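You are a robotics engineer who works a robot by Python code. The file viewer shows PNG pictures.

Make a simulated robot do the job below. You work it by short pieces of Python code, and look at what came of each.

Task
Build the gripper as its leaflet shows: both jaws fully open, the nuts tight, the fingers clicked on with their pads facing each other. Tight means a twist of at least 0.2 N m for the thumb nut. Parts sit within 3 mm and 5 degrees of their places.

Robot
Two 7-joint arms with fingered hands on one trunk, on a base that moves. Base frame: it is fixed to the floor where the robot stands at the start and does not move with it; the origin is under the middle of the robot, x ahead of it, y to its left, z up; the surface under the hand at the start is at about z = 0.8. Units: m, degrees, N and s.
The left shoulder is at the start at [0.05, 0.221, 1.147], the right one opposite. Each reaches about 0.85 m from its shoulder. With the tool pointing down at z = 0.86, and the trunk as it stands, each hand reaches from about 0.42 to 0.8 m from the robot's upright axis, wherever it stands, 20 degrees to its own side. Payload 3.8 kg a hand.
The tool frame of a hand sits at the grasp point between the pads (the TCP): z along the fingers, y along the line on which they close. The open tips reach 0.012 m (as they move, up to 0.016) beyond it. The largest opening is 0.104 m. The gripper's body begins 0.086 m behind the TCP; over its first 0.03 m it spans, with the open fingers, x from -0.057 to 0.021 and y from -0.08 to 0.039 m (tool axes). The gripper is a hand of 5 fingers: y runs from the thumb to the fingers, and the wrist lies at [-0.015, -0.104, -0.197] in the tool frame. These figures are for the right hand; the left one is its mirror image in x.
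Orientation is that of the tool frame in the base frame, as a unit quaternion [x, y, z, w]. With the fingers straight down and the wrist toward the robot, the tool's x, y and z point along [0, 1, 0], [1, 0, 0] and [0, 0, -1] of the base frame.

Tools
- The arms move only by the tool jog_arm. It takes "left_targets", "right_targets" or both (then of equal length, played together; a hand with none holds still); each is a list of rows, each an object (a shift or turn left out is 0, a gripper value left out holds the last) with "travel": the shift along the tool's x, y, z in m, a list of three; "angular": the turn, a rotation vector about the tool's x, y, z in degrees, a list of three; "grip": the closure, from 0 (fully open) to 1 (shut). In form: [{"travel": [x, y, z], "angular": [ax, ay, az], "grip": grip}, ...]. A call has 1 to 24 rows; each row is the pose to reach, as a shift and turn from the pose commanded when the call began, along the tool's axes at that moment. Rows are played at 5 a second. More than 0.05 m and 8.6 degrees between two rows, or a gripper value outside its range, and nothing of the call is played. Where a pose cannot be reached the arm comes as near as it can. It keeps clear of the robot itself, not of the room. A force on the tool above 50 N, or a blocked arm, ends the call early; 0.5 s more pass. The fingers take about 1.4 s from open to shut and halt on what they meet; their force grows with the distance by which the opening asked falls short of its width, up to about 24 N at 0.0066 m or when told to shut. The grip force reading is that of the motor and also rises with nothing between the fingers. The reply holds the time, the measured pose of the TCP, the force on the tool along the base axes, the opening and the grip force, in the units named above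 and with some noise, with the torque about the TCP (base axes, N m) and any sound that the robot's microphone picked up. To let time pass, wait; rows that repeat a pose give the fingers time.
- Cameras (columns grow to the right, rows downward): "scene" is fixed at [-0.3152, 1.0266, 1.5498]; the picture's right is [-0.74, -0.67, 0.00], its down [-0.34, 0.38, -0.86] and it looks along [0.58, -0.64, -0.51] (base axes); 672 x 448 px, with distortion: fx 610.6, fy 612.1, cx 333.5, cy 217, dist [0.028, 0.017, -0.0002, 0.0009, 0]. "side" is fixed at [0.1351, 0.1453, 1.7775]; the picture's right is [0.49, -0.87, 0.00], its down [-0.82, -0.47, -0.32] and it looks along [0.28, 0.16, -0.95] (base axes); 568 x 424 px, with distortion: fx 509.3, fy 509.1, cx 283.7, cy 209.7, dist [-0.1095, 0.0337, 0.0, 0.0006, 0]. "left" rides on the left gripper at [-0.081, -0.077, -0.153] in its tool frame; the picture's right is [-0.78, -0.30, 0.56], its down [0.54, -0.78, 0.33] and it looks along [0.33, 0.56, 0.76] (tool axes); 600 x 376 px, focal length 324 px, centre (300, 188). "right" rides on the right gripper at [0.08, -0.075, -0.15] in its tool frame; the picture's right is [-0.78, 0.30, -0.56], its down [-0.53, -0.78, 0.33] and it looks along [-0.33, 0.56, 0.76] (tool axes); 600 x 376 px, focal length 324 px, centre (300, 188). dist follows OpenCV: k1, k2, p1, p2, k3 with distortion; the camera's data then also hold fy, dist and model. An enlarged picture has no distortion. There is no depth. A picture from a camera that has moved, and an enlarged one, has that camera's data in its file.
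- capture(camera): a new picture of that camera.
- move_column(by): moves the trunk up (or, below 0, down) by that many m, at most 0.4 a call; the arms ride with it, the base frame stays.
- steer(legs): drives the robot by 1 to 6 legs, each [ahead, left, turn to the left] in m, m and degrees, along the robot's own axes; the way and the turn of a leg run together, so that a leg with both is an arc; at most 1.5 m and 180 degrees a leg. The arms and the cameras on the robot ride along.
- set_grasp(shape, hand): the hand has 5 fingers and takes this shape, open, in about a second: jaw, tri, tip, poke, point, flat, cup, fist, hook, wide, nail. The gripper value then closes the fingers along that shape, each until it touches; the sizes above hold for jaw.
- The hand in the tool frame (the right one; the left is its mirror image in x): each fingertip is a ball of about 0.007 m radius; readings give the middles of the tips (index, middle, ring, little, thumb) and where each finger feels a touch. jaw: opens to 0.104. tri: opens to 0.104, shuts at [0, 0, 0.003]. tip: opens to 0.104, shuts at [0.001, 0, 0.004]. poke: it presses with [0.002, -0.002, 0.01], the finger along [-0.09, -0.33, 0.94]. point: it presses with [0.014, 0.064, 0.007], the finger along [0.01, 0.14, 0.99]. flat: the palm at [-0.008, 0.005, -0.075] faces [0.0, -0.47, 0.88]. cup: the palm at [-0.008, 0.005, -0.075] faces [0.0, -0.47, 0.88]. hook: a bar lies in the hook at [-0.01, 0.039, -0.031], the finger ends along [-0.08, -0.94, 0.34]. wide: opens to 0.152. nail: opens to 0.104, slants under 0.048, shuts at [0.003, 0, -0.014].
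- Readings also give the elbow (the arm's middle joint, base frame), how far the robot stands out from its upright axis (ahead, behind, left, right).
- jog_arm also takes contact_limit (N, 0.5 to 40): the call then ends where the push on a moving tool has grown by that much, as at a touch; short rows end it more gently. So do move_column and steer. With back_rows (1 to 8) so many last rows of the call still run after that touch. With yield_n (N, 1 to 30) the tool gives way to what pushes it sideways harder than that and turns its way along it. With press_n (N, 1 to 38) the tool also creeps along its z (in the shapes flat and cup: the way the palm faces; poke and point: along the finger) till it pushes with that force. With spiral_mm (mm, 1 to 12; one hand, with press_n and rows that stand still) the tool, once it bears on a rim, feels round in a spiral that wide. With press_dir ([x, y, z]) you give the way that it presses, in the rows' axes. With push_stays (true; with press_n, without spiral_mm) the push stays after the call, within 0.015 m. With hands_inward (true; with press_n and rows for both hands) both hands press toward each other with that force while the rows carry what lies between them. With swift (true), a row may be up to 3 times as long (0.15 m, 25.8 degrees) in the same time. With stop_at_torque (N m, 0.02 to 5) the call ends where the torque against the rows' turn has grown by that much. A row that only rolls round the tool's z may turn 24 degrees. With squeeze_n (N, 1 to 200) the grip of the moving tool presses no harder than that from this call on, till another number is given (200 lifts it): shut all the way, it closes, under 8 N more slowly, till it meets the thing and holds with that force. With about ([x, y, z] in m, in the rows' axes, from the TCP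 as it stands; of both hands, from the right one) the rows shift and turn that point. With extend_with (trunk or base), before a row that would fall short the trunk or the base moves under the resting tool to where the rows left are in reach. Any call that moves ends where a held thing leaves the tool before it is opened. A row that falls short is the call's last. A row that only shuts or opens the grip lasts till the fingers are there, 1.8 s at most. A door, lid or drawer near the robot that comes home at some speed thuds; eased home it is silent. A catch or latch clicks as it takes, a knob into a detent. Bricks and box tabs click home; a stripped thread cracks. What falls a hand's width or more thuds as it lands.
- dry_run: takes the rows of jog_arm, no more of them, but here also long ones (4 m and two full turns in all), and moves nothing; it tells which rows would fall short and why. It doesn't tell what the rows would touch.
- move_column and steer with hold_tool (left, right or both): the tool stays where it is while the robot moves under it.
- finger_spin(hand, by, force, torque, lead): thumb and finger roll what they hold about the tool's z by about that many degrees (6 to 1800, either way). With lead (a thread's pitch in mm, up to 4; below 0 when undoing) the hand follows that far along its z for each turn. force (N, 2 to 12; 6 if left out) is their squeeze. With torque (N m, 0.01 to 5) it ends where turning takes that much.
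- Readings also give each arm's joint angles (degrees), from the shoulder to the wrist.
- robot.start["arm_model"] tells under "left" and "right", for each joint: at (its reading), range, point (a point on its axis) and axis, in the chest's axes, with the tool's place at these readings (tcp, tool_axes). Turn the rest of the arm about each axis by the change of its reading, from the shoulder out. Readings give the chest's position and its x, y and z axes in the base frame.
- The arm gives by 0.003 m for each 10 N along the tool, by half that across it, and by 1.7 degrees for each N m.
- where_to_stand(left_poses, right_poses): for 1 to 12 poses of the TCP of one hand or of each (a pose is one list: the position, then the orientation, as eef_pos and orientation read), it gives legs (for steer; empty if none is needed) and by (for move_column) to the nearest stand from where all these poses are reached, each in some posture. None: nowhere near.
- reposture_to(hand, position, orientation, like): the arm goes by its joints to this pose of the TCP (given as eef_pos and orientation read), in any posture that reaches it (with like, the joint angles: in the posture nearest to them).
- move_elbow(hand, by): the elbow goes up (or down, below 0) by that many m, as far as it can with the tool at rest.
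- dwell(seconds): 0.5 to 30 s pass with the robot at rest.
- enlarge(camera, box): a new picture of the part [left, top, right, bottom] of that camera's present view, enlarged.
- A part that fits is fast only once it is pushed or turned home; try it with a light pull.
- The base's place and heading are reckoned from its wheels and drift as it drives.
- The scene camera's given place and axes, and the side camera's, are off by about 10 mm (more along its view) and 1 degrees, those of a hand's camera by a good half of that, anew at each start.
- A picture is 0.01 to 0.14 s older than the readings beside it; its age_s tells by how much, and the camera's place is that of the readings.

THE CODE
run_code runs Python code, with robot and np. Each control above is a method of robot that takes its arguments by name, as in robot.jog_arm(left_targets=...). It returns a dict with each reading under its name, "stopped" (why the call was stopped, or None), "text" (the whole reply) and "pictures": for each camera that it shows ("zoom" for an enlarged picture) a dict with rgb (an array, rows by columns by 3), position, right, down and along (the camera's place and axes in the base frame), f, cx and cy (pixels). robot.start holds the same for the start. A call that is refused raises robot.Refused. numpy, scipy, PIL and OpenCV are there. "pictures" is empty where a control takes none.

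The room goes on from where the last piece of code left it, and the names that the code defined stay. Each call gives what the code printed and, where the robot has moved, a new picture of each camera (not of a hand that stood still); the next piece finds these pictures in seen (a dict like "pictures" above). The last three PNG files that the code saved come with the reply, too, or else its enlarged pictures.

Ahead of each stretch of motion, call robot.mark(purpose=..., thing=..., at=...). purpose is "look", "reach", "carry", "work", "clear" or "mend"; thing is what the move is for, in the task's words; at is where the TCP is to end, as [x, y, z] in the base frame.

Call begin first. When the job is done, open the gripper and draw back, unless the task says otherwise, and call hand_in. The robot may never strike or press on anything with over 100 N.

Request:
begin()

```text
The code runs in /workdir/runs/start0.
time_s: 0.0
left_eef_pos: [0.3245, 0.5002, 1.1369]
left_orientation: [0.707, 0.707, 0.0, 0.001]
left_wrist_force: [0.9, 0.4, 0.2]
left_torque: [0.03, -0.03, 0.0]
left_width: 0.1037
left_grip_force: 0.0
left_shape: jaw
left_fingertips: [[-0.0052, 0.0577, 0.0029], [0.0121, 0.0594, 0.0047], [0.0279, 0.06, -0.0001], [0.0435, 0.0569, -0.0186], [-0.0003, -0.0591, 0.002]]
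left_joint angles: [-7.3, 67.2, 70.7, 114.2, 83.6, -110.0, 2.7]
left_elbow: [0.0353, 0.5004, 1.0615]
right_eef_pos: [0.4781, 0.0488, 1.1069]
right_orientation: [0.707, 0.707, 0.0, 0.0]
right_wrist_force: [-0.4, 0.0, 0.1]
right_torque: [-0.01, -0.01, -0.03]
right_width: 0.1037
right_grip_force: 0.1
right_shape: jaw
right_fingertips: [[0.0055, 0.0577, 0.0029], [-0.0107, 0.0598, 0.004], [-0.0283, 0.0593, 0.0001], [-0.0428, 0.0563, -0.0191], [0.0002, -0.0593, 0.0019]]
right_joint angles: [100.6, 14.1, -66.5, 101.2, -121.7, 107.8, -105.0]
right_elbow: [0.3396, -0.2647, 1.1735]
trunk travel left (down, up): [-0.225, 0.231]
robot x, y, heading: [0.0019, -0.0009, 0.1]
stands out: [0.554, 0.316, 0.563, 0.329]
chest position: [0.0112, -0.0005, 1.1527]
chest axes: [[0.99, 0.0, -0.141], [0.0, 1.0, -0.0001], [0.141, 0.0001, 0.99]]
at 0 s; pictures: scene, right, left, side
```

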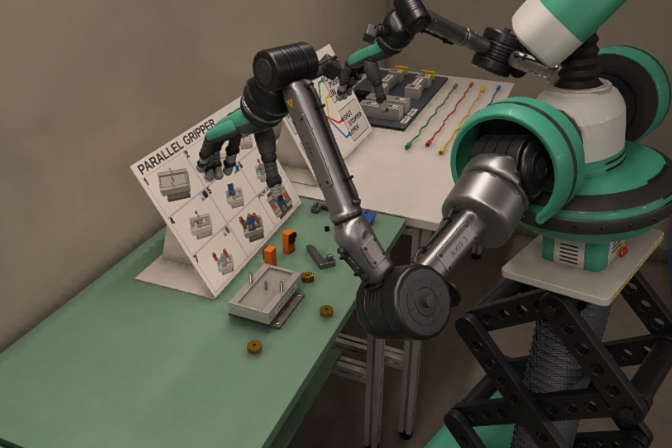

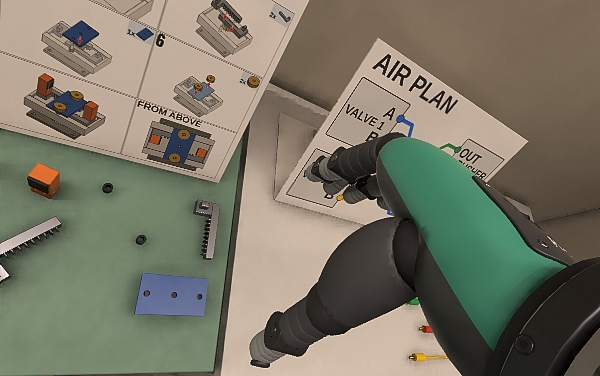

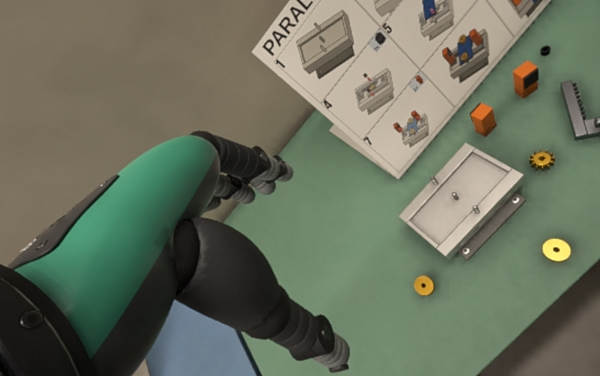

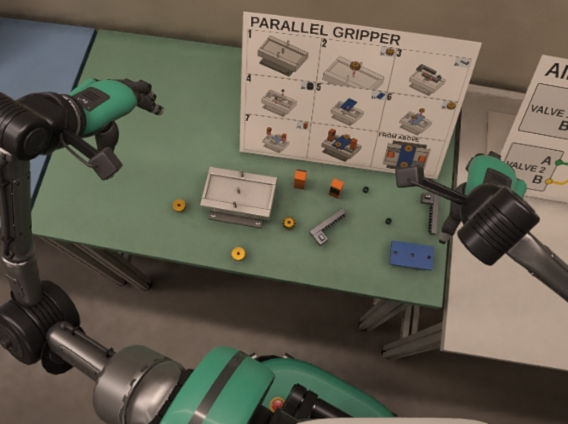

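```python
from PIL import Image
import cv2
print(robot.start.keys())
def save(p,name,scale=1):
    im=Image.fromarray(p['rgb'] if isinstance(p,dict) else p)
    if scale!=1: im=im.resize((int(im.width*scale),int(im.height*scale)),Image.LANCZOS)
    im.save(name)
z=robot.enlarge(camera='side',box=[235,5,365,100]); 
print(z['text']); print({k:(v if k!='rgb' else v.shape) for k,v in z['pictures']['zoom'].items()})
z=robot.enlarge(camera='side',box=[355,25,485,125]); 
z=robot.enlarge(camera='side',box=[235,85,365,180]); 
```

```text
dict_keys(['stopped', 'text', 'time_s', 'left_eef_pos', 'left_orientation', 'left_wrist_force', 'left_torque', 'left_width', 'left_grip_force', 'left_shape', 'left_fingertips', 'left_joint angles', 'left_elbow', 'right_eef_pos', 'right_orientation', 'right_wrist_force', 'right_torque', 'right_width', 'right_grip_force', 'right_shape', 'right_fingertips', 'right_joint angles', 'right_elbow', 'trunk travel left (down, up)', 'robot x, y, heading', 'stands out', 'chest position', 'chest axes', 'pictures', 'arm_model'])
4.27 times; it has an f, cx and cy of its own
{'position': array([0.1351, 0.1453, 1.7775]), 'right': array([ 0.4914, -0.8709,  0.    ]), 'down': array([-0.825 , -0.4655, -0.3206]), 'along': array([ 0.2792,  0.1575, -0.9472]), 'f': 2175.7, 'cx': 212.9, 'cy': 892.4, 'age_s': 0.077, 'rgb': (421, 568, 3)}
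at 0 s; pictures: 002_zoom.png, 003_zoom.png, 004_zoom.png
```

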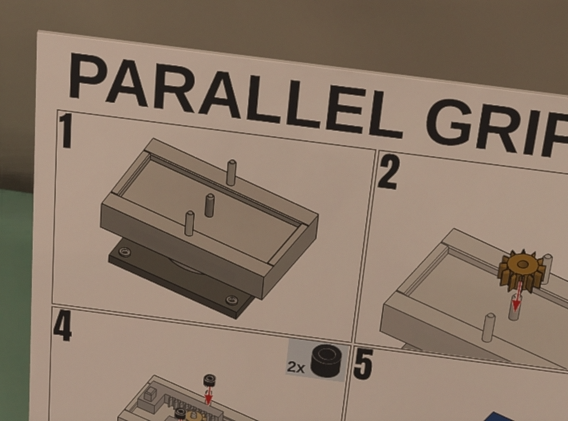

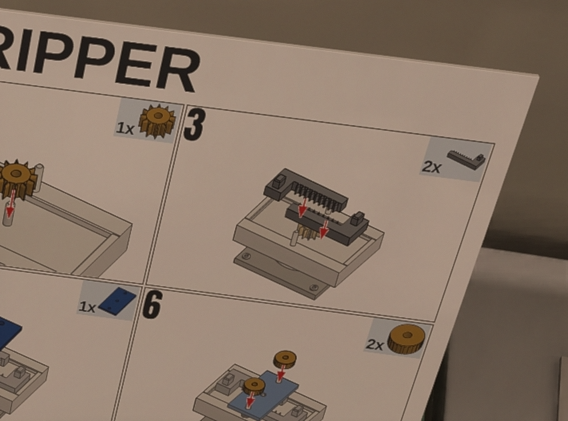

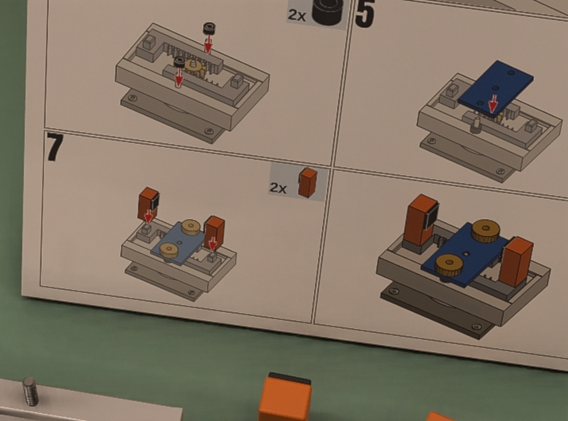

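```python
def zoom(cam,box,name=None,scale=1):
    z=robot.enlarge(camera=cam,box=box)['pictures']['zoom']
    if name: save(z,name,scale)
    return z
def montage(ps,name,cols=2,scale=1):
    ims=[p['rgb'] if isinstance(p,dict) else p for p in ps]
    h=max(i.shape[0] for i in ims); w=max(i.shape[1] for i in ims)
    rows=(len(ims)+cols-1)//cols
    M=np.zeros((h*rows,w*cols,3),np.uint8)
    for k,i in enumerate(ims):
        M[(k//cols)*h:(k//cols)*h+i.shape[0],(k%cols)*w:(k%cols)*w+i.shape[1]]=i
    save(M,name,scale)
a=[zoom('side',b) for b in ([395,50,465,102],[245,76,315,128],[315,85,385,137],[385,95,455,147])]
montage(a,'m1.png',2,1.3)
a=[zoom('side',b) for b in ([240,110,310,162],[305,118,375,170],[370,126,440,178],[320,40,395,96])]
montage(a,'m2.png',2,1.3)
a=[zoom('right',b) for b in ([125,95,235,180],[10,60,120,145],[150,45,270,125],[180,0,300,70])]
montage(a,'m3.png',2,1.3)
```

```text
at 0 s; pictures: m1.png, m2.png, m3.png
```

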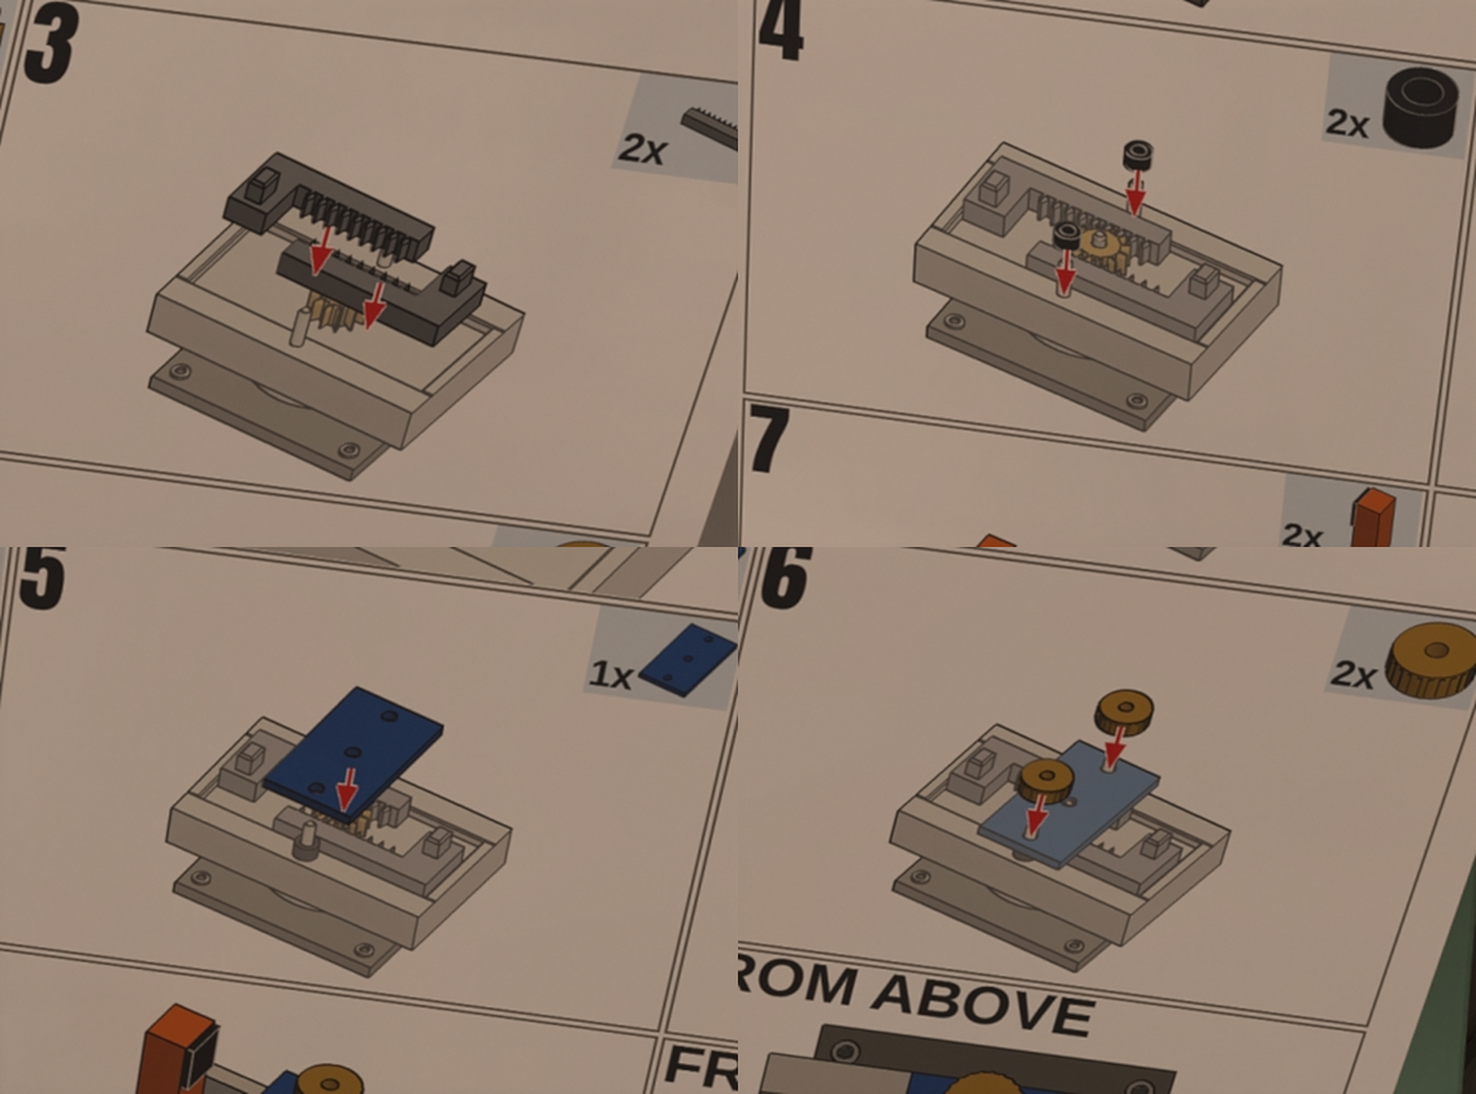

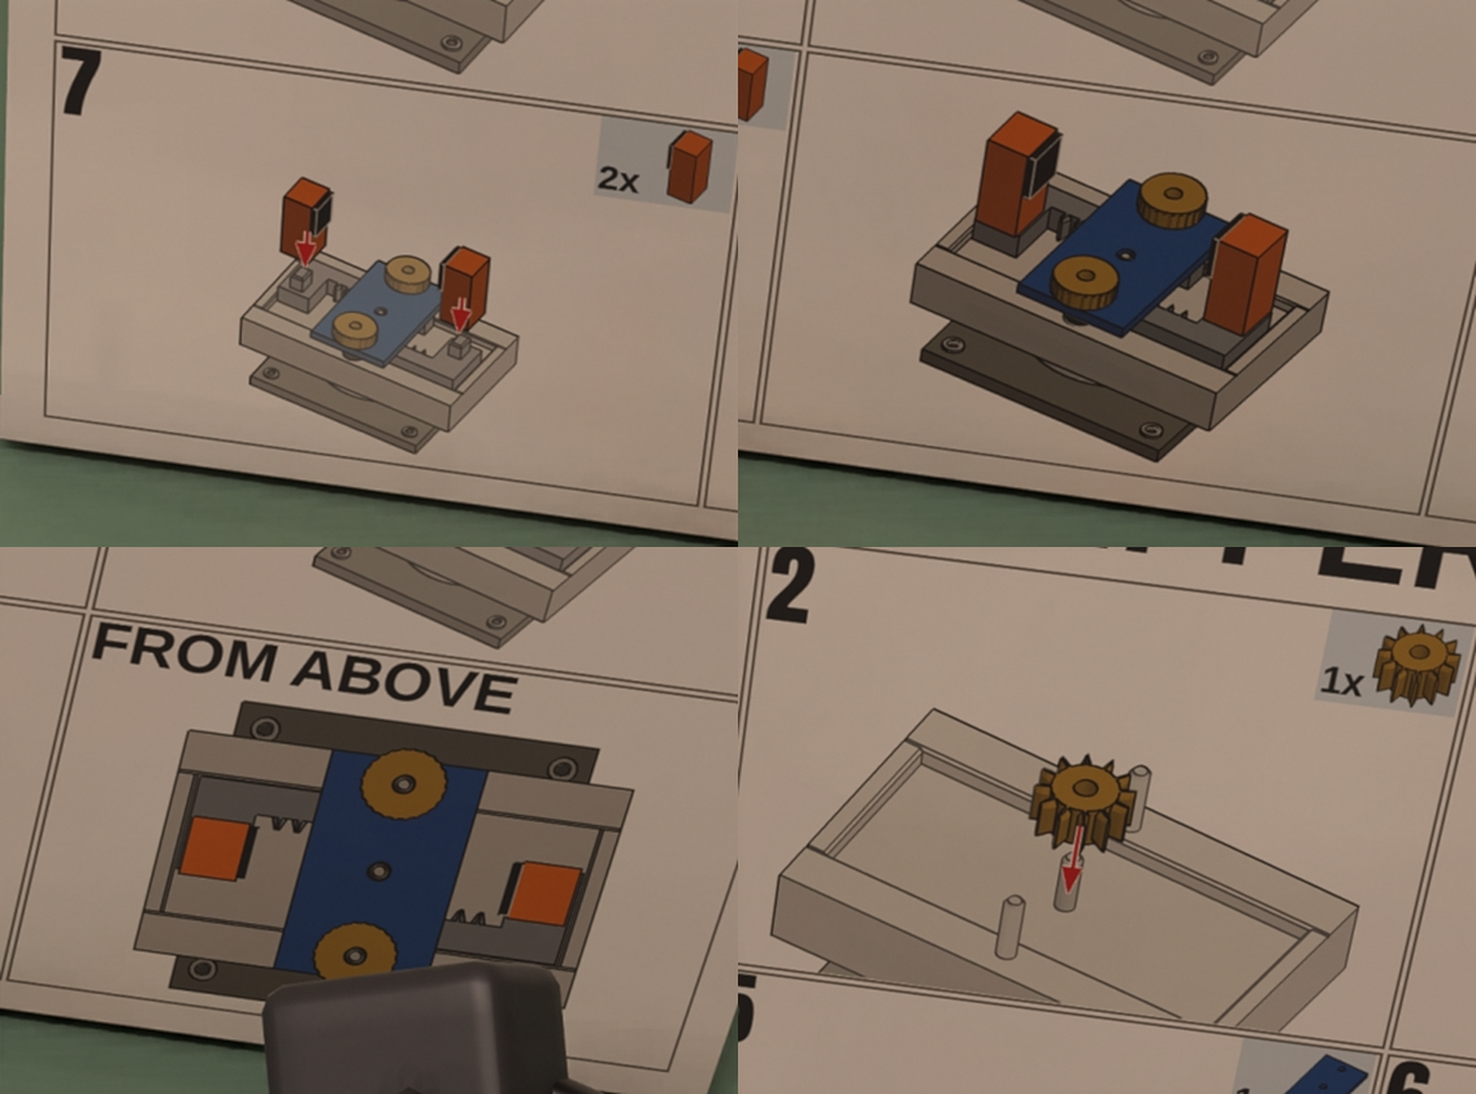

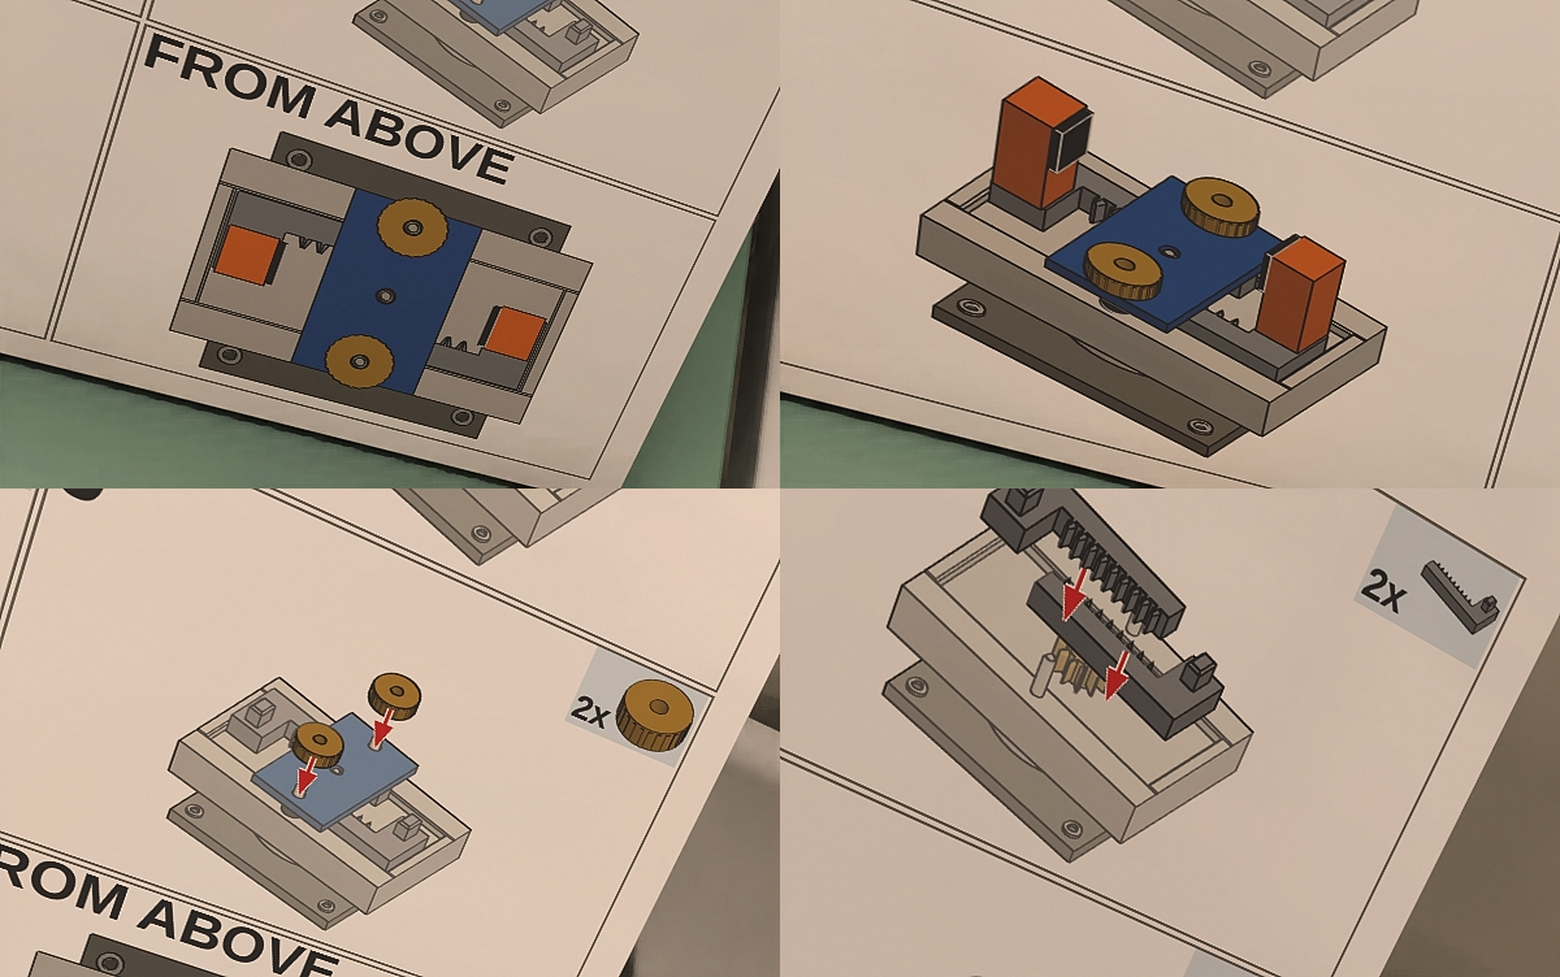

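```python
Z={}
for k,b in dict(sH=[192,160,286,230],sF=[280,160,374,230],sR=[275,195,369,265],sC=[365,185,459,275]).items(): Z[k]=zoom('side',b)
montage([Z[k] for k in ('sH','sF','sR','sC')],'m1.png',2,1.3)
for k,b in dict(lH=[390,135,540,265],lF=[460,40,600,145],lP=[500,120,600,183],lN=[400,225,600,310]).items(): Z[k]=zoom('left',b)
montage([Z[k] for k in ('lH','lF','lP','lN')],'m2.png',2,1.3)
for k,b in dict(rF=[15,150,125,220],rR=[0,205,130,290],rR2=[130,190,250,270],rC=[115,255,235,330]).items(): Z[k]=zoom('right',b)
montage([Z[k] for k in ('rF','rR','rR2','rC')],'m3.png',2,1.3)
```

```text
at 0 s; pictures: m1.png, m2.png, m3.png
```

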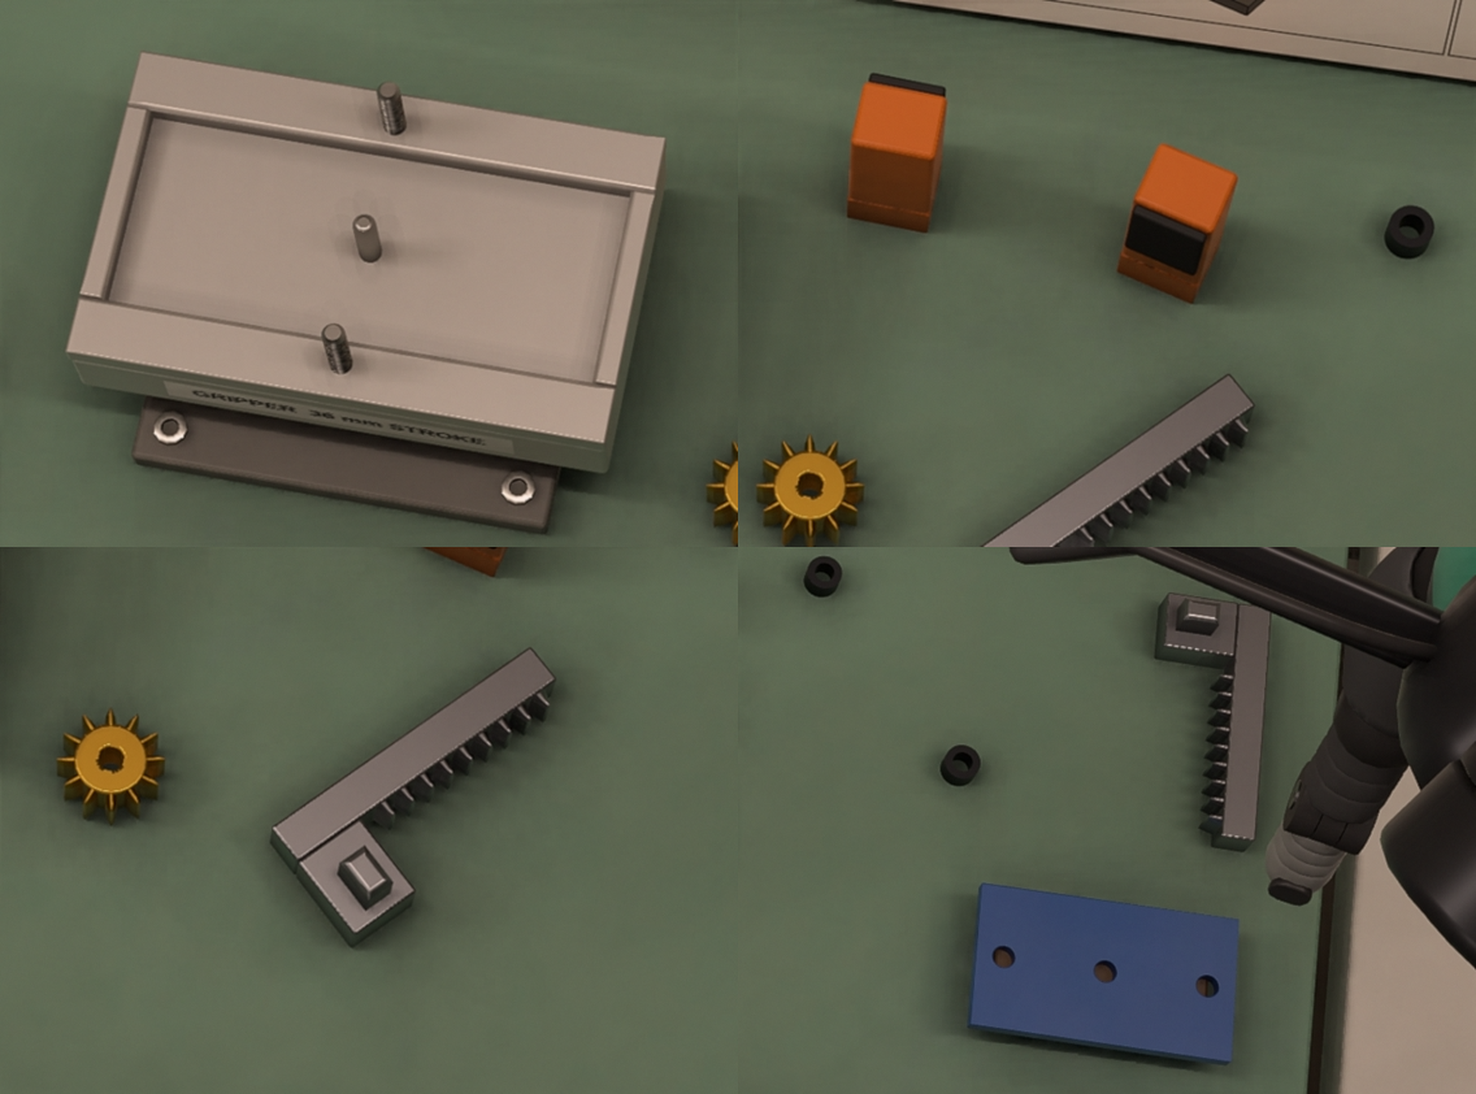

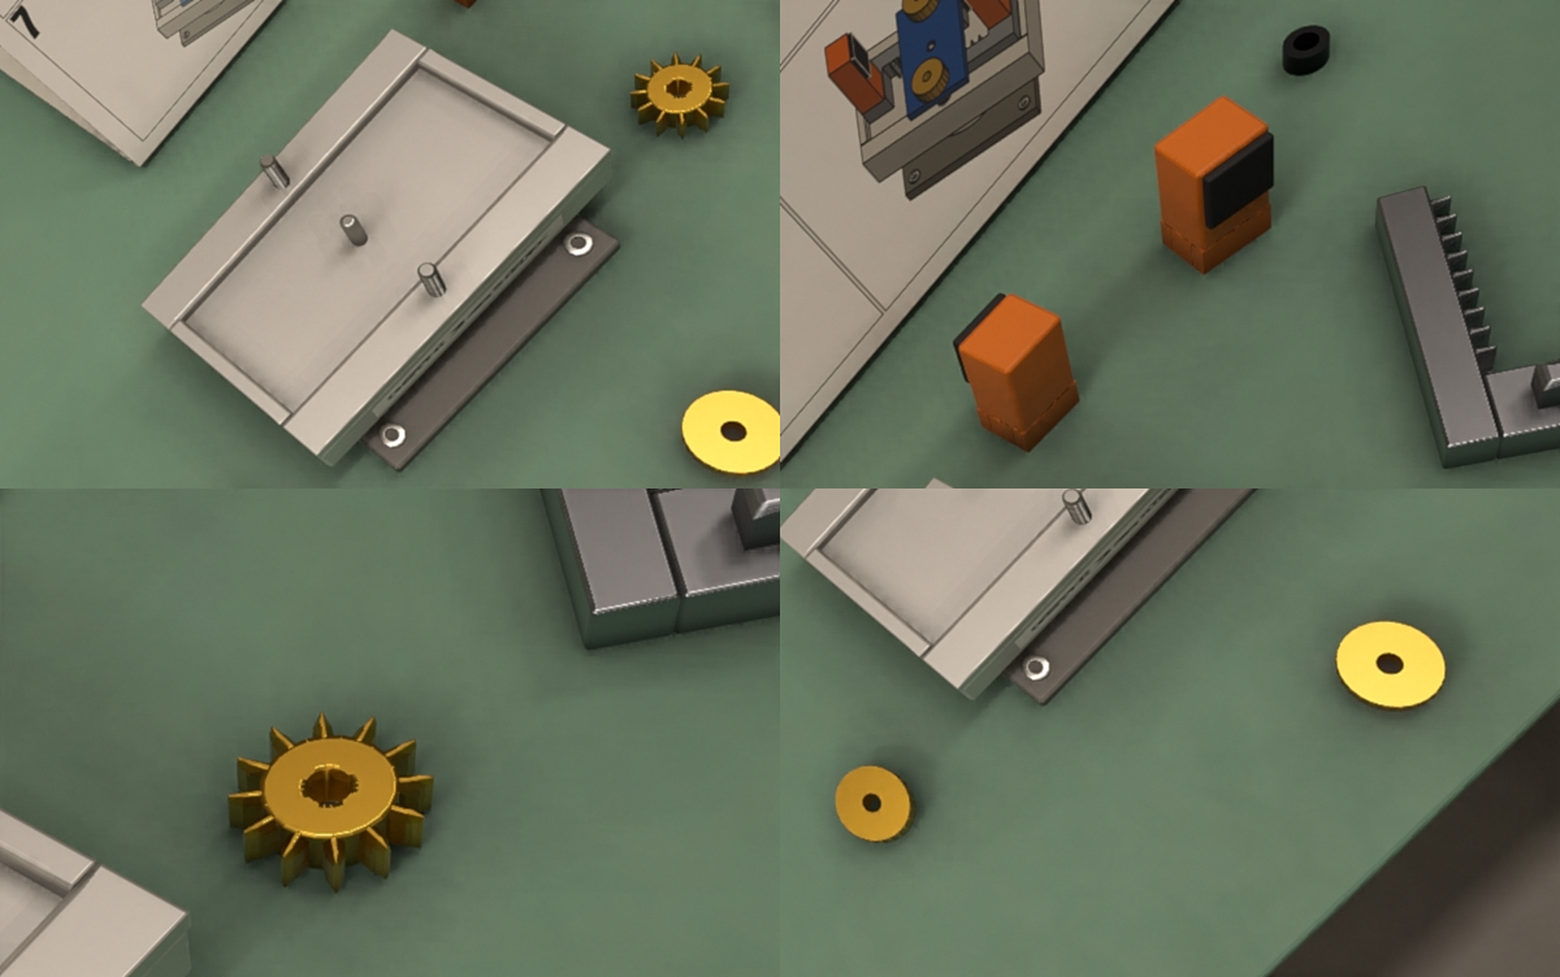

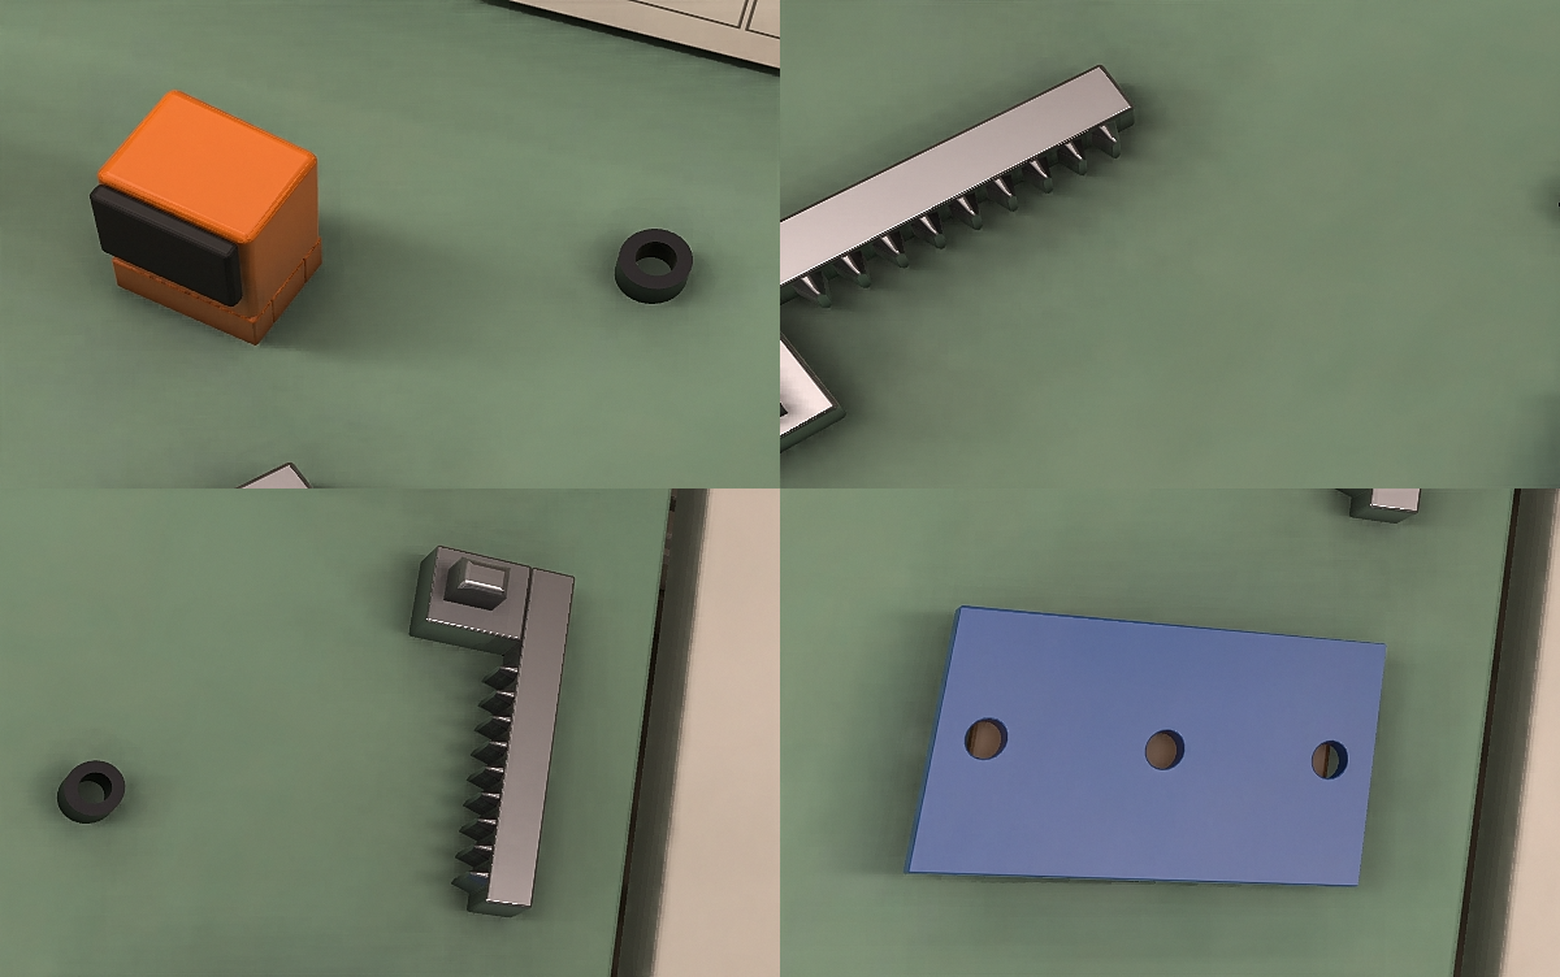

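```python
for k,b in dict(cH=[218,255,330,335],cF=[250,215,362,290],cR=[290,180,402,255],cN=[235,290,347,365]).items(): Z[k]=zoom('scene',b)
montage([Z[k] for k in ('cH','cF','cR','cN')],'m1.png',2,1.15)
import pprint
pprint.pprint(robot.start['arm_model'])
for c,p in robot.start['pictures'].items(): print(c,{k:v for k,v in p.items() if k!='rgb'})
```

```text
{'left': {'at': [-7.34, 67.22, 70.74, 114.19, 83.62, -110.01, 2.7],
          'axis': [[0.0, -1.0, -0.0001],
                   [0.9918, 0.0, -0.1275],
                   [0.0494, -0.9221, 0.3838],
                   [0.8975, -0.1276, -0.4221],
                   [-0.42, 0.0445, -0.9065],
                   [-0.0339, -0.9989, -0.0333],
                   [-0.7084, 0.0005, 0.7058]],
          'point': [[0.0397, 0.1519, 0.0003],
                    [0.0397, 0.2209, 0.0003],
                    [0.0354, 0.3017, -0.0334],
                    [0.0383, 0.501, -0.0875],
                    [0.0863, 0.5256, 0.0072],
                    [0.18, 0.5157, 0.2094],
                    [0.2189, 0.5157, 0.1705]],
          'range': [[-66.0, 170.0],
                    [-23.0, 147.0],
                    [-147.0, 147.0],
                    [2.0, 144.0],
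                    [-164.0, 164.0],
                    [-115.0, 115.0],
                    [-172.0, 172.0]],
          'slides': [False, False, False, False, False, False, False],
          'tcp': [0.3112, 0.5006, 0.0288],
          'tool_axes': [[0.0007, 1.0, 0.0],
                        [0.99, -0.0007, 0.141],
                        [0.141, -0.0001, -0.99]]},
 'right': {'at': [100.56, 14.06, -66.49, 101.21, -121.66, 107.78, -105.0],
           'axis': [[0.0, -1.0, -0.0001],
                    [0.1835, 0.0001, -0.983],
                    [0.9536, -0.2429, 0.1779],
                    [-0.2635, -0.3871, 0.8836],
                    [-0.0423, 0.9197, 0.3903],
                    [-0.6821, 0.2589, -0.6839],
                    [0.7081, 0.0003, -0.7061]],
           'point': [[0.0397, -0.1522, 0.0002],
                     [0.0397, -0.2213, 0.0002],
                     [0.1233, -0.2425, 0.0158],
                     [0.3225, -0.2659, 0.065],
                     [0.3466, -0.1713, 0.1136],
                     [0.3371, 0.0338, 0.2006],
                     [0.3761, 0.0338, 0.1618]],
           'range': [[-66.0, 170.0],
                     [-23.0, 147.0],
                     [-147.0, 147.0],
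                     [2.0, 144.0],
                     [-164.0, 164.0],
                     [-115.0, 115.0],
                     [-172.0, 172.0]],
           'slides': [False, False, False, False, False, False, False],
           'tcp': [0.4683, 0.0489, 0.02],
           'tool_axes': [[-0.0002, 1.0, 0.0002],
                         [0.9901, 0.0001, 0.1406],
                         [0.1406, 0.0002, -0.9901]]}}
scene {'position': array([-0.3152,  1.0266,  1.5498]), 'right': array([-0.7438, -0.6684,  0.    ]), 'down': array([-0.3404,  0.3787, -0.8607]), 'along': array([ 0.5753, -0.6401, -0.5092]), 'f': 610.6, 'cx': 333.5, 'cy': 217.0, 'fy': 612.1, 'dist': array([ 0.028 ,  0.017 , -0.0002,  0.0009,  0.    ]), 'model': 'radial', 'age_s': 0.052}
right {'position': array([0.4027, 0.1293, 1.256 ]), 'right': array([ 0.2959, -0.7762,  0.5567]), 'down': array([-0.7775, -0.5343, -0.3317]), 'along': array([ 0.5549, -0.3348, -0.7616]), 'f': 323.8, 'cx': 300.0, 'cy': 188.0, 'age_s': 0.028}
left {'position': array([0.2474, 0.4199, 1.2891]), 'right': array([-0.2975, -0.7758, -0.5564]), 'down': array([-0.7772,  0.5352, -0.3308]), 'along': array([ 0.5545,  0.334 , -0.7622]), 'f': 323.8, 'cx': 300.0, 'cy': 188.0, 'age_s': 0.056}
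side {'position': array([0.1351, 0.1453, 1.7775]), 'right': array([ 0.4914, -0.8709,  0.    ]), 'down': array([-0.825 , -0.4655, -0.3206]), 'along': array([ 0.2792,  0.1575, -0.9472]), 'f': 509.3, 'cx': 283.7, 'cy': 209.7, 'fy': 509.1, 'dist': array([-0.1095,  0.0337,  0.    ,  0.0006,  0.    ]), 'model': 'radial', 'age_s': 0.077}
at 0 s; pictures: m1.png
```

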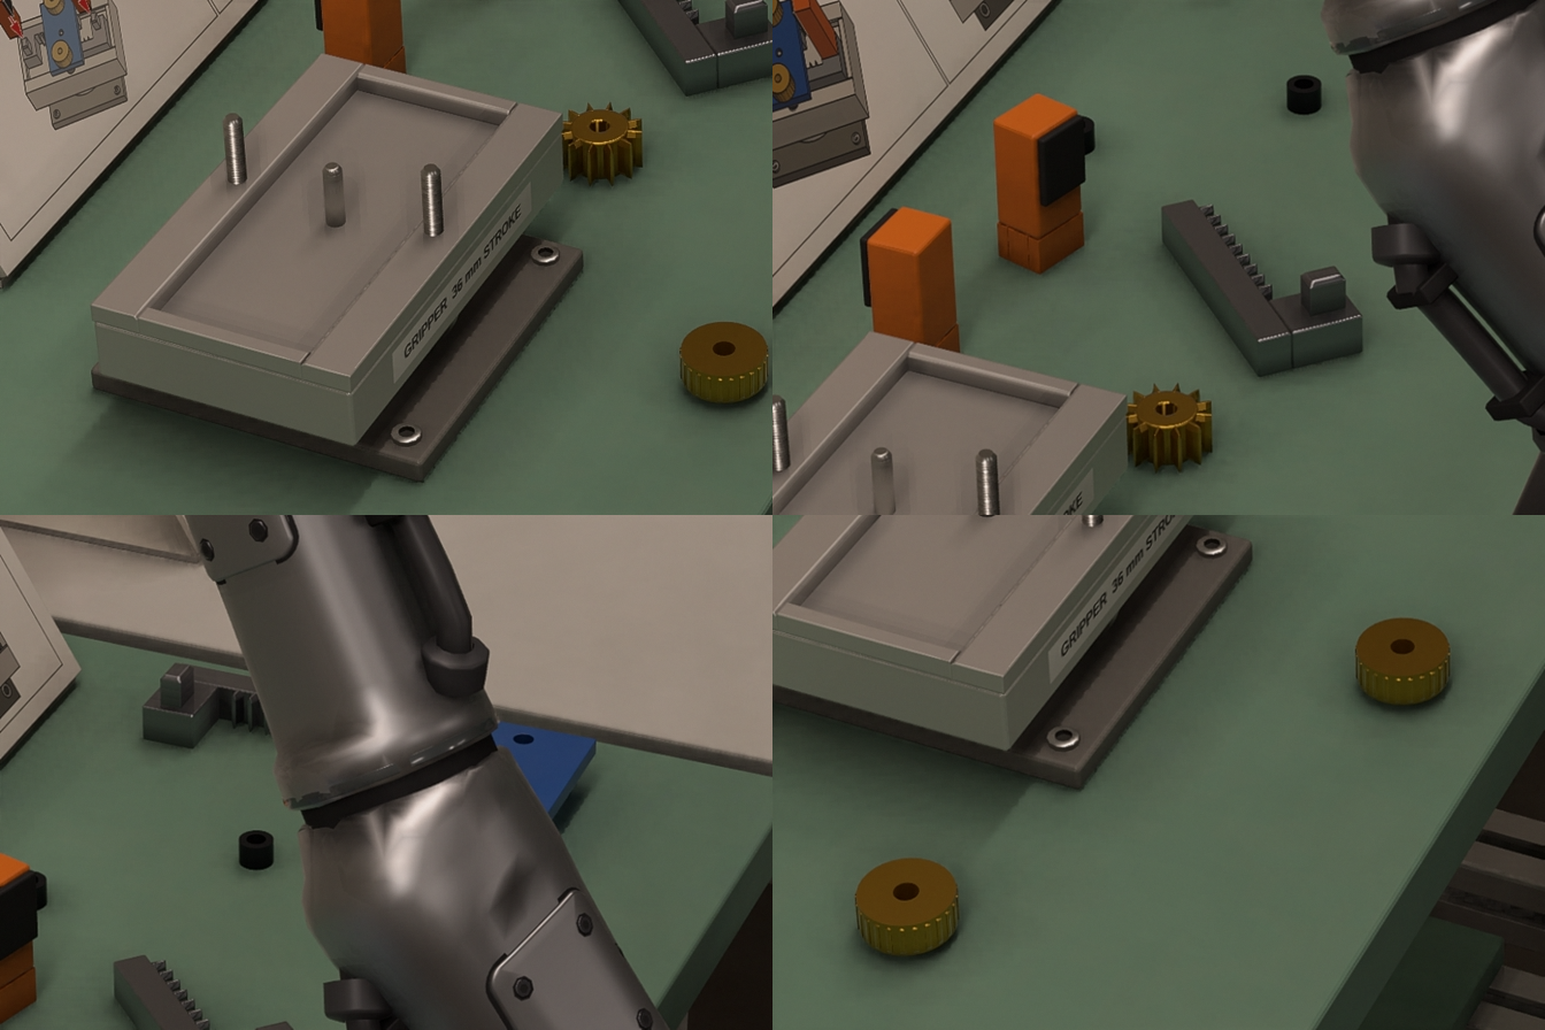

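```python
from scipy.spatial.transform import Rotation as Rot
from scipy.optimize import least_squares
np.set_printoptions(precision=4,suppress=True,linewidth=150)
OBS=[]  # (cam, pic, u, v, name, weight)
def ob(cam,pic,pts,sc=1,tile=(0,0),w=1):
    h,wd=pic['rgb'].shape[:2]
    for n,(u,v) in pts.items():
        OBS.append((cam,pic,u/sc-tile[0]*wd,v/sc-tile[1]*h,n,w))
print({k:v['rgb'].shape for k,v in Z.items()})
ob('side',Z['sH'],dict(hFL=(141,53),hFR=(665,138),hNR=(604,442),hNL=(67,350),sF=(389,91),sC=(364,222),sN=(334,332),scL=(170,428),scR=(518,489)),1.3)
ob('side',Z['sF'],dict(pin=(810,485),sp1=(1410,226),f1a=(862,83),f1b=(945,97),f1c=(934,160),f1d=(851,146),f2a=(1163,145),f2b=(1238,176),f2c=(1212,234),f2d=(1134,201),r1a=(1229,374),r1b=(1254,405)),1.3,(1,0))
ob('side',Z['sR'],dict(r1c=(273,828),r1d=(353,932),r1e=(414,891),r1p=(365,870)),1.3,(0,1))
ob('side',Z['sC'],dict(sp2=(961,761),cA=(982,884),cB=(1239,920),cC=(1231,1061),cD=(970,1025),cH1=(1004,957),cH2=(1105,971),cH3=(1207,986),r2a=(1254,838),r2b=(1222,836),r2d=(1169,593),r2e=(1162,645),r2p=(1201,610)),1.3,(1,1))
ob('left',Z['lH'],dict(hFL=(142,305),hFR=(393,30),hNR=(611,150),hNL=(325,457),sF=(267,161),sC=(348,221),sN=(427,270),scL=(394,435),scR=(578,243),pin=(679,88)),1.3)
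ob('left',Z['lF'],dict(sp1=(1307,41),f1a=(958,346),f1b=(1009,293),f1c=(1062,317),f1d=(1009,371),f2a=(1155,146),f2b=(1224,96),f2c=(1268,126),f2d=(1197,175),r1a=(1378,198),r1b=(1425,186),r1c=(1449,446)),1.3,(1,0))
ob('left',Z['lN'],dict(n1=(872,802),n2=(1390,663)),1.3,(1,1))
ob('right',Z['rF'],dict(sp1=(656,258),f2a=(174,90),f2b=(318,155),f2c=(247,243),f2d=(97,178)),1.3)
ob('right',Z['rR'],dict(r1a=(1101,65),r1b=(1132,107),r1e=(834,406)),1.3,(1,0))
ob('right',Z['rR2'],dict(sp2=(96,786),r2a=(531,905),r2b=(487,901),r2c=(575,576),r2d=(439,546),r2e=(427,619),r2p=(484,575)),1.3,(0,1))
ob('right',Z['rC'],dict(cA=(961,606),cB=(1386,644),cC=(1358,885),cD=(910,872),cH1=(986,738),cH2=(1164,749),cH3=(1329,759)),1.3,(1,1))
ob('scene',Z['cH'],dict(hFL=(91,305),hFR=(324,54),hNR=(562,113),hNL=(351,378),sF=(233,117),sC=(332,167),sN=(431,168),scL=(406,433),scR=(545,254),pin=(599,125),n2=(724,348)),1.15)
ob('scene',Z['cF'],dict(sp2=(1304,82),f1a=(867,238),f1b=(904,207),f1c=(951,219),f1d=(916,254),f2a=(993,121),f2b=(1038,93),f2c=(1077,112),f2d=(1033,139),r1a=(1161,207),r1b=(1195,201),r1c=(1258,342),r1d=(1362,317),r1p=(1324,274)),1.15,(1,0))
ob('scene',Z['cR'],dict(cH3=(523,739),r2p=(177,668),r2d=(143,706),r2e=(192,714)),1.15,(0,1))
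ob('scene',Z['cN'],dict(n1=(906,891),n2=(1402,646)),1.15,(1,1))
CAL={c:np.zeros(6) for c in ('side','scene','left','right')}
def campose(cam,pic,cal=None):
    c=(cal or CAL)[cam]
    R=np.stack([pic['right'],pic['down'],pic['along']],1)
    u,_,vt=np.linalg.svd(R);R=u@vt
    return pic['position']+R@c[:3], R@Rot.from_rotvec(c[3:]).as_matrix()
def proj(cam,pic,P,cal=None):
    o,R=campose(cam,pic,cal); q=(np.atleast_2d(P)-o)@R
    x=q[:,0]/q[:,2];y=q[:,1]/q[:,2]
    fy=pic.get('fy',pic['f'])
    if 'dist' in pic:
        k1,k2,p1,p2,k3=pic['dist'];r2=x*x+y*y;s=1+k1*r2+k2*r2**2+k3*r2**3
        x,y=x*s+2*p1*x*y+p2*(r2+2*x*x),y*s+p1*(r2+2*y*y)+2*p2*x*y
    return np.squeeze(np.stack([pic['cx']+pic['f']*x,pic['cy']+fy*y],1))
def ray(cam,pic,u,v):
    o,R=campose(cam,pic)
    if 'dist' in pic:
        K=np.array([[pic['f'],0,pic['cx']],[0,pic['fy'],pic['cy']],[0,0,1]])
        x,y=cv2.undistortPoints(np.array([[[u,v]]],float),K,np.array(pic['dist']))[0,0]
    else: x,y=(u-pic['cx'])/pic['f'],(v-pic['cy'])/pic['f']
    d=R@np.array([x,y,1]);return o,d/np.linalg.norm(d)
def onz(cam,pic,u,v,z):
    o,d=ray(cam,pic,u,v);return o+d*(z-o[2])/d[2]
PT={}
def bundle(extra=None,verbose=True):
    names=sorted({o[4] for o in OBS}); cams=list(CAL)
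    names=[n for n in names if len({id(o[1]) for o in OBS if o[4]==n})>1]
    x0=[CAL[c] for c in cams]
    for n in names:
        o=[o for o in OBS if o[4]==n][0]
        x0.append(PT.get(n,onz(o[0],o[1],o[2],o[3],0.82)))
    x0=np.concatenate(x0)
    groups={}
    for o in OBS:
        if o[4] in names: groups.setdefault(id(o[1]),[]).append(o)
    def un(x): return {c:x[6*i:6*i+6] for i,c in enumerate(cams)},dict(zip(names,x[6*len(cams):].reshape(-1,3)))
    def res(x,det=False):
        cal,P=un(x);r=[];D=[]
        for g in groups.values():
            cam,pic=g[0][:2];Q=np.array([P[o[4]] for o in g])
            e=np.atleast_2d(proj(cam,pic,Q,cal))-np.array([o[2:4] for o in g])
            dist=np.linalg.norm(Q-pic['position'],axis=1)[:,None]
            em=e/pic['f']*dist
            r.append((em/0.0003*np.array([o[5] for o in g])[:,None]).ravel())
            D+=[(cam,o[4],ee*1000) for o,ee in zip(g,em)]
        for c in cams:
            s=(0.006,0.01) if c in('side','scene') else (0.0035,0.006)
            r+= [cal[c][:3]/s[0]/np.array([1,1,1.5]),cal[c][3:]/s[1]]
        if extra: r.append(np.array(extra(P,cal)))
        return D if det else np.concatenate(r)
    s=least_squares(res,x0,loss='soft_l1',f_scale=2,x_scale=0.001)
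    cal,P=un(s.x);CAL.update(cal);PT.update(P)
    D=res(s.x,True)
    if verbose:
        print('rms mm',np.sqrt(np.mean([d[2]**2 for d in D])))
        for d in D:
            if np.linalg.norm(d[2])>0.7: print('  big',d)
        for c in cams: print(c,CAL[c][:3]*1000,np.degrees(CAL[c][3:]))
def level(P,cal):
    r=[]
    for g in (['hFL','hFR','hNR','hNL'],['sF','sN'],['n1','n2'],['sp1','sp2'],['r1a','r1b','r1c','r1d','r1e','r2a','r2b','r2d','r2e'],['cA','cB','cC','cD','cH1','cH2','cH3'],['f1a','f1b','f1c','f1d','f2a','f2b','f2c','f2d'],['scL','scR']):
        z=np.array([P[n][2] for n in g if n in P]); r+=list((z-z.mean())/0.0003)
    return r
bundle(level)
for n in PT: print(n,PT[n])
```

```text
{'sH': (421, 568, 3), 'sF': (421, 568, 3), 'sR': (421, 568, 3), 'sC': (421, 568, 3), 'lH': (376, 600, 3), 'lF': (376, 600, 3), 'lP': (376, 600, 3), 'lN': (376, 600, 3), 'rF': (376, 600, 3), 'rR': (376, 600, 3), 'rR2': (376, 600, 3), 'rC': (376, 600, 3), 'cH': (448, 672, 3), 'cF': (448, 672, 3), 'cR': (448, 672, 3), 'cN': (448, 672, 3)}
rms mm 0.25538268167581984
  big ('side', 'hNL', array([0.062 , 0.9574]))
  big ('side', 'f1a', array([ 0.7663, -0.3235]))
  big ('side', 'f1d', array([ 0.4589, -0.6009]))
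  big ('left', 'hNL', array([-2.0343, -0.1733]))
  big ('left', 'f2d', array([0.2943, 0.7349]))
  big ('scene', 'f1b', array([-0.7406, -0.0158]))
side [-1.7688 -4.6235 -1.8561] [0.5378 0.1798 0.3323]
scene [-1.6962  4.3215  3.9369] [0.4409 0.1276 0.047 ]
left [ 3.509  -0.893  -3.3287] [ 0.1578 -0.158  -0.0209]
right [-0.1727 -1.2826 -8.9904] [ 0.0598 -0.0505 -0.2711]
cA [0.4827 0.0927 0.8073]
cB [0.5126 0.0136 0.8073]
cC [ 0.4678 -0.0032  0.8074]
cD [0.4378 0.0757 0.8073]
cH1 [0.4636 0.0759 0.8074]
cH2 [0.4753 0.045  0.8074]
cH3 [0.487  0.0138 0.8074]
f1a [0.5097 0.326  0.8418]
f1b [0.516  0.3058 0.8414]
f1c [0.4995 0.3003 0.8413]
f1d [0.4932 0.3206 0.8413]
f2a [0.5317 0.2513 0.841 ]
f2b [0.5332 0.2302 0.8412]
f2c [0.5162 0.2292 0.8409]
f2d [0.5146 0.2503 0.8411]
hFL [0.4342 0.484  0.836 ]
hFR [0.4788 0.3533 0.8361]
hNL [0.3542 0.4566 0.8361]
hNR [0.3995 0.3262 0.8362]
n1 [0.3412 0.5061 0.8034]
n2 [0.3129 0.3474 0.8035]
pin [0.4179 0.2913 0.8045]
r1a [0.498  0.2103 0.8033]
r1b [0.4932 0.2007 0.8034]
r1c [0.4223 0.2458 0.8033]
r1d [0.4075 0.2147 0.8035]
r1e [0.4247 0.2064 0.8034]
r1p [0.4197 0.2188 0.8163]
r2a [0.5424 0.0198 0.8034]
r2b [0.5381 0.0295 0.8034]
r2d [0.609  0.0804 0.8032]
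r2e [0.5907 0.0743 0.8036]
r2p [0.6025 0.0693 0.8164]
sC [0.4171 0.4053 0.8505]
sF [0.4482 0.4158 0.8593]
sN [0.3857 0.3944 0.8594]
scL [0.3582 0.4339 0.7996]
scR [0.3882 0.3465 0.7995]
sp1 [0.5603 0.1872 0.7988]
sp2 [0.5215 0.1163 0.7989]
at 0 s; pictures: none, as the robot has not moved
```

```python
S=robot.start['pictures']
for n,(u,v) in dict(lbl=(239,152),lbr=(447,177)).items(): print(n,onz('side',S['side'],u,v,0.792))
def tri(lst):
    A=np.zeros((3,3));b=np.zeros(3);L=[]
    for cam,pic,u,v in lst:
        o,d=ray(cam,pic,u,v);M=np.eye(3)-np.outer(d,d);A+=M;b+=M@o;L.append((M,o))
    p=np.linalg.solve(A,b);return p,[round(np.linalg.norm(M@(p-o))*1000,2) for M,o in L]
print('leaflet top-left',tri([('side',S['side'],243,12),('scene',S['scene'],130,166),('left',S['left'],251,50)]))
print('leaflet bot-left',tri([('side',S['side'],239,152),('scene',S['scene'],215,298),('left',S['left'],399,179)]))
ST=dict(robot.start)
def Ryaw(psi,tilt=None):
    a=np.radians(psi)
    return np.array([[-np.sin(a),np.cos(a),0],[np.cos(a),np.sin(a),0],[0,0,-1.]])
def pose(h='left',st=None):
    st=st or ST
    return np.array(st[h+'_eef_pos']),Rot.from_quat(st[h+'_orientation']).as_matrix()
def yaw(R): return np.degrees(np.arctan2(R[1,1],R[0,1]))
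def row(p0,R0,p,R,g=None):
    r=dict(travel=[float(x) for x in R0.T@(np.array(p)-p0)],angular=[float(x) for x in np.degrees(Rot.from_matrix(R0.T@R).as_rotvec())])
    if g is not None: r['grip']=float(g)
    return r
p0,R0=pose()
keys=[((0.418,0.291,0.804),-40),((0.417,0.405,0.845),-71),((0.42,0.219,0.815),-25),((0.40,0.455,0.855),-71),((0.6025,0.069,0.815),19),((0.434,0.355,0.855),-71),((0.56,0.187,0.79),-40),((0.448,0.416,0.84),-71),((0.475,0.045,0.81),21),((0.386,0.394,0.86),-71),((0.341,0.506,0.80),-30),((0.313,0.347,0.80),-50),((0.505,0.313,0.83),17)]
rows=[row(p0,R0,p,Ryaw(y)) for p,y in keys]
print(robot.dry_run(left_targets=rows[:7])['text'])
print(robot.dry_run(left_targets=rows[7:])['text'])
print(robot.where_to_stand(left_poses=[list(p)+list(Rot.from_matrix(Ryaw(y)).as_quat()) for p,y in keys[:12]])['text'])
```

```text
lbl [0.5077 0.4629 0.792 ]
lbr [0.673  0.0475 0.792 ]
leaflet top-left (array([0.6488, 0.5136, 1.058 ]), [np.float64(0.95), np.float64(0.79), np.float64(1.55)])
leaflet bot-left (array([0.5071, 0.4612, 0.7956]), [np.float64(0.94), np.float64(0.71), np.float64(1.21)])
every row is in reach
left fingertips at the last pose, as now bent (base frame): [[0.599, 0.146, 0.786], [0.61, 0.158, 0.785], [0.622, 0.171, 0.789], [0.629, 0.184, 0.808], [0.513, 0.226, 0.787]]
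every row is in reach
left fingertips at the last pose, as now bent (base frame): [[0.56, 0.325, 0.826], [0.556, 0.342, 0.825], [0.552, 0.358, 0.829], [0.545, 0.372, 0.849], [0.447, 0.297, 0.828]]
legs: []
by: 0.0
at 0 s; pictures: scene, side
```

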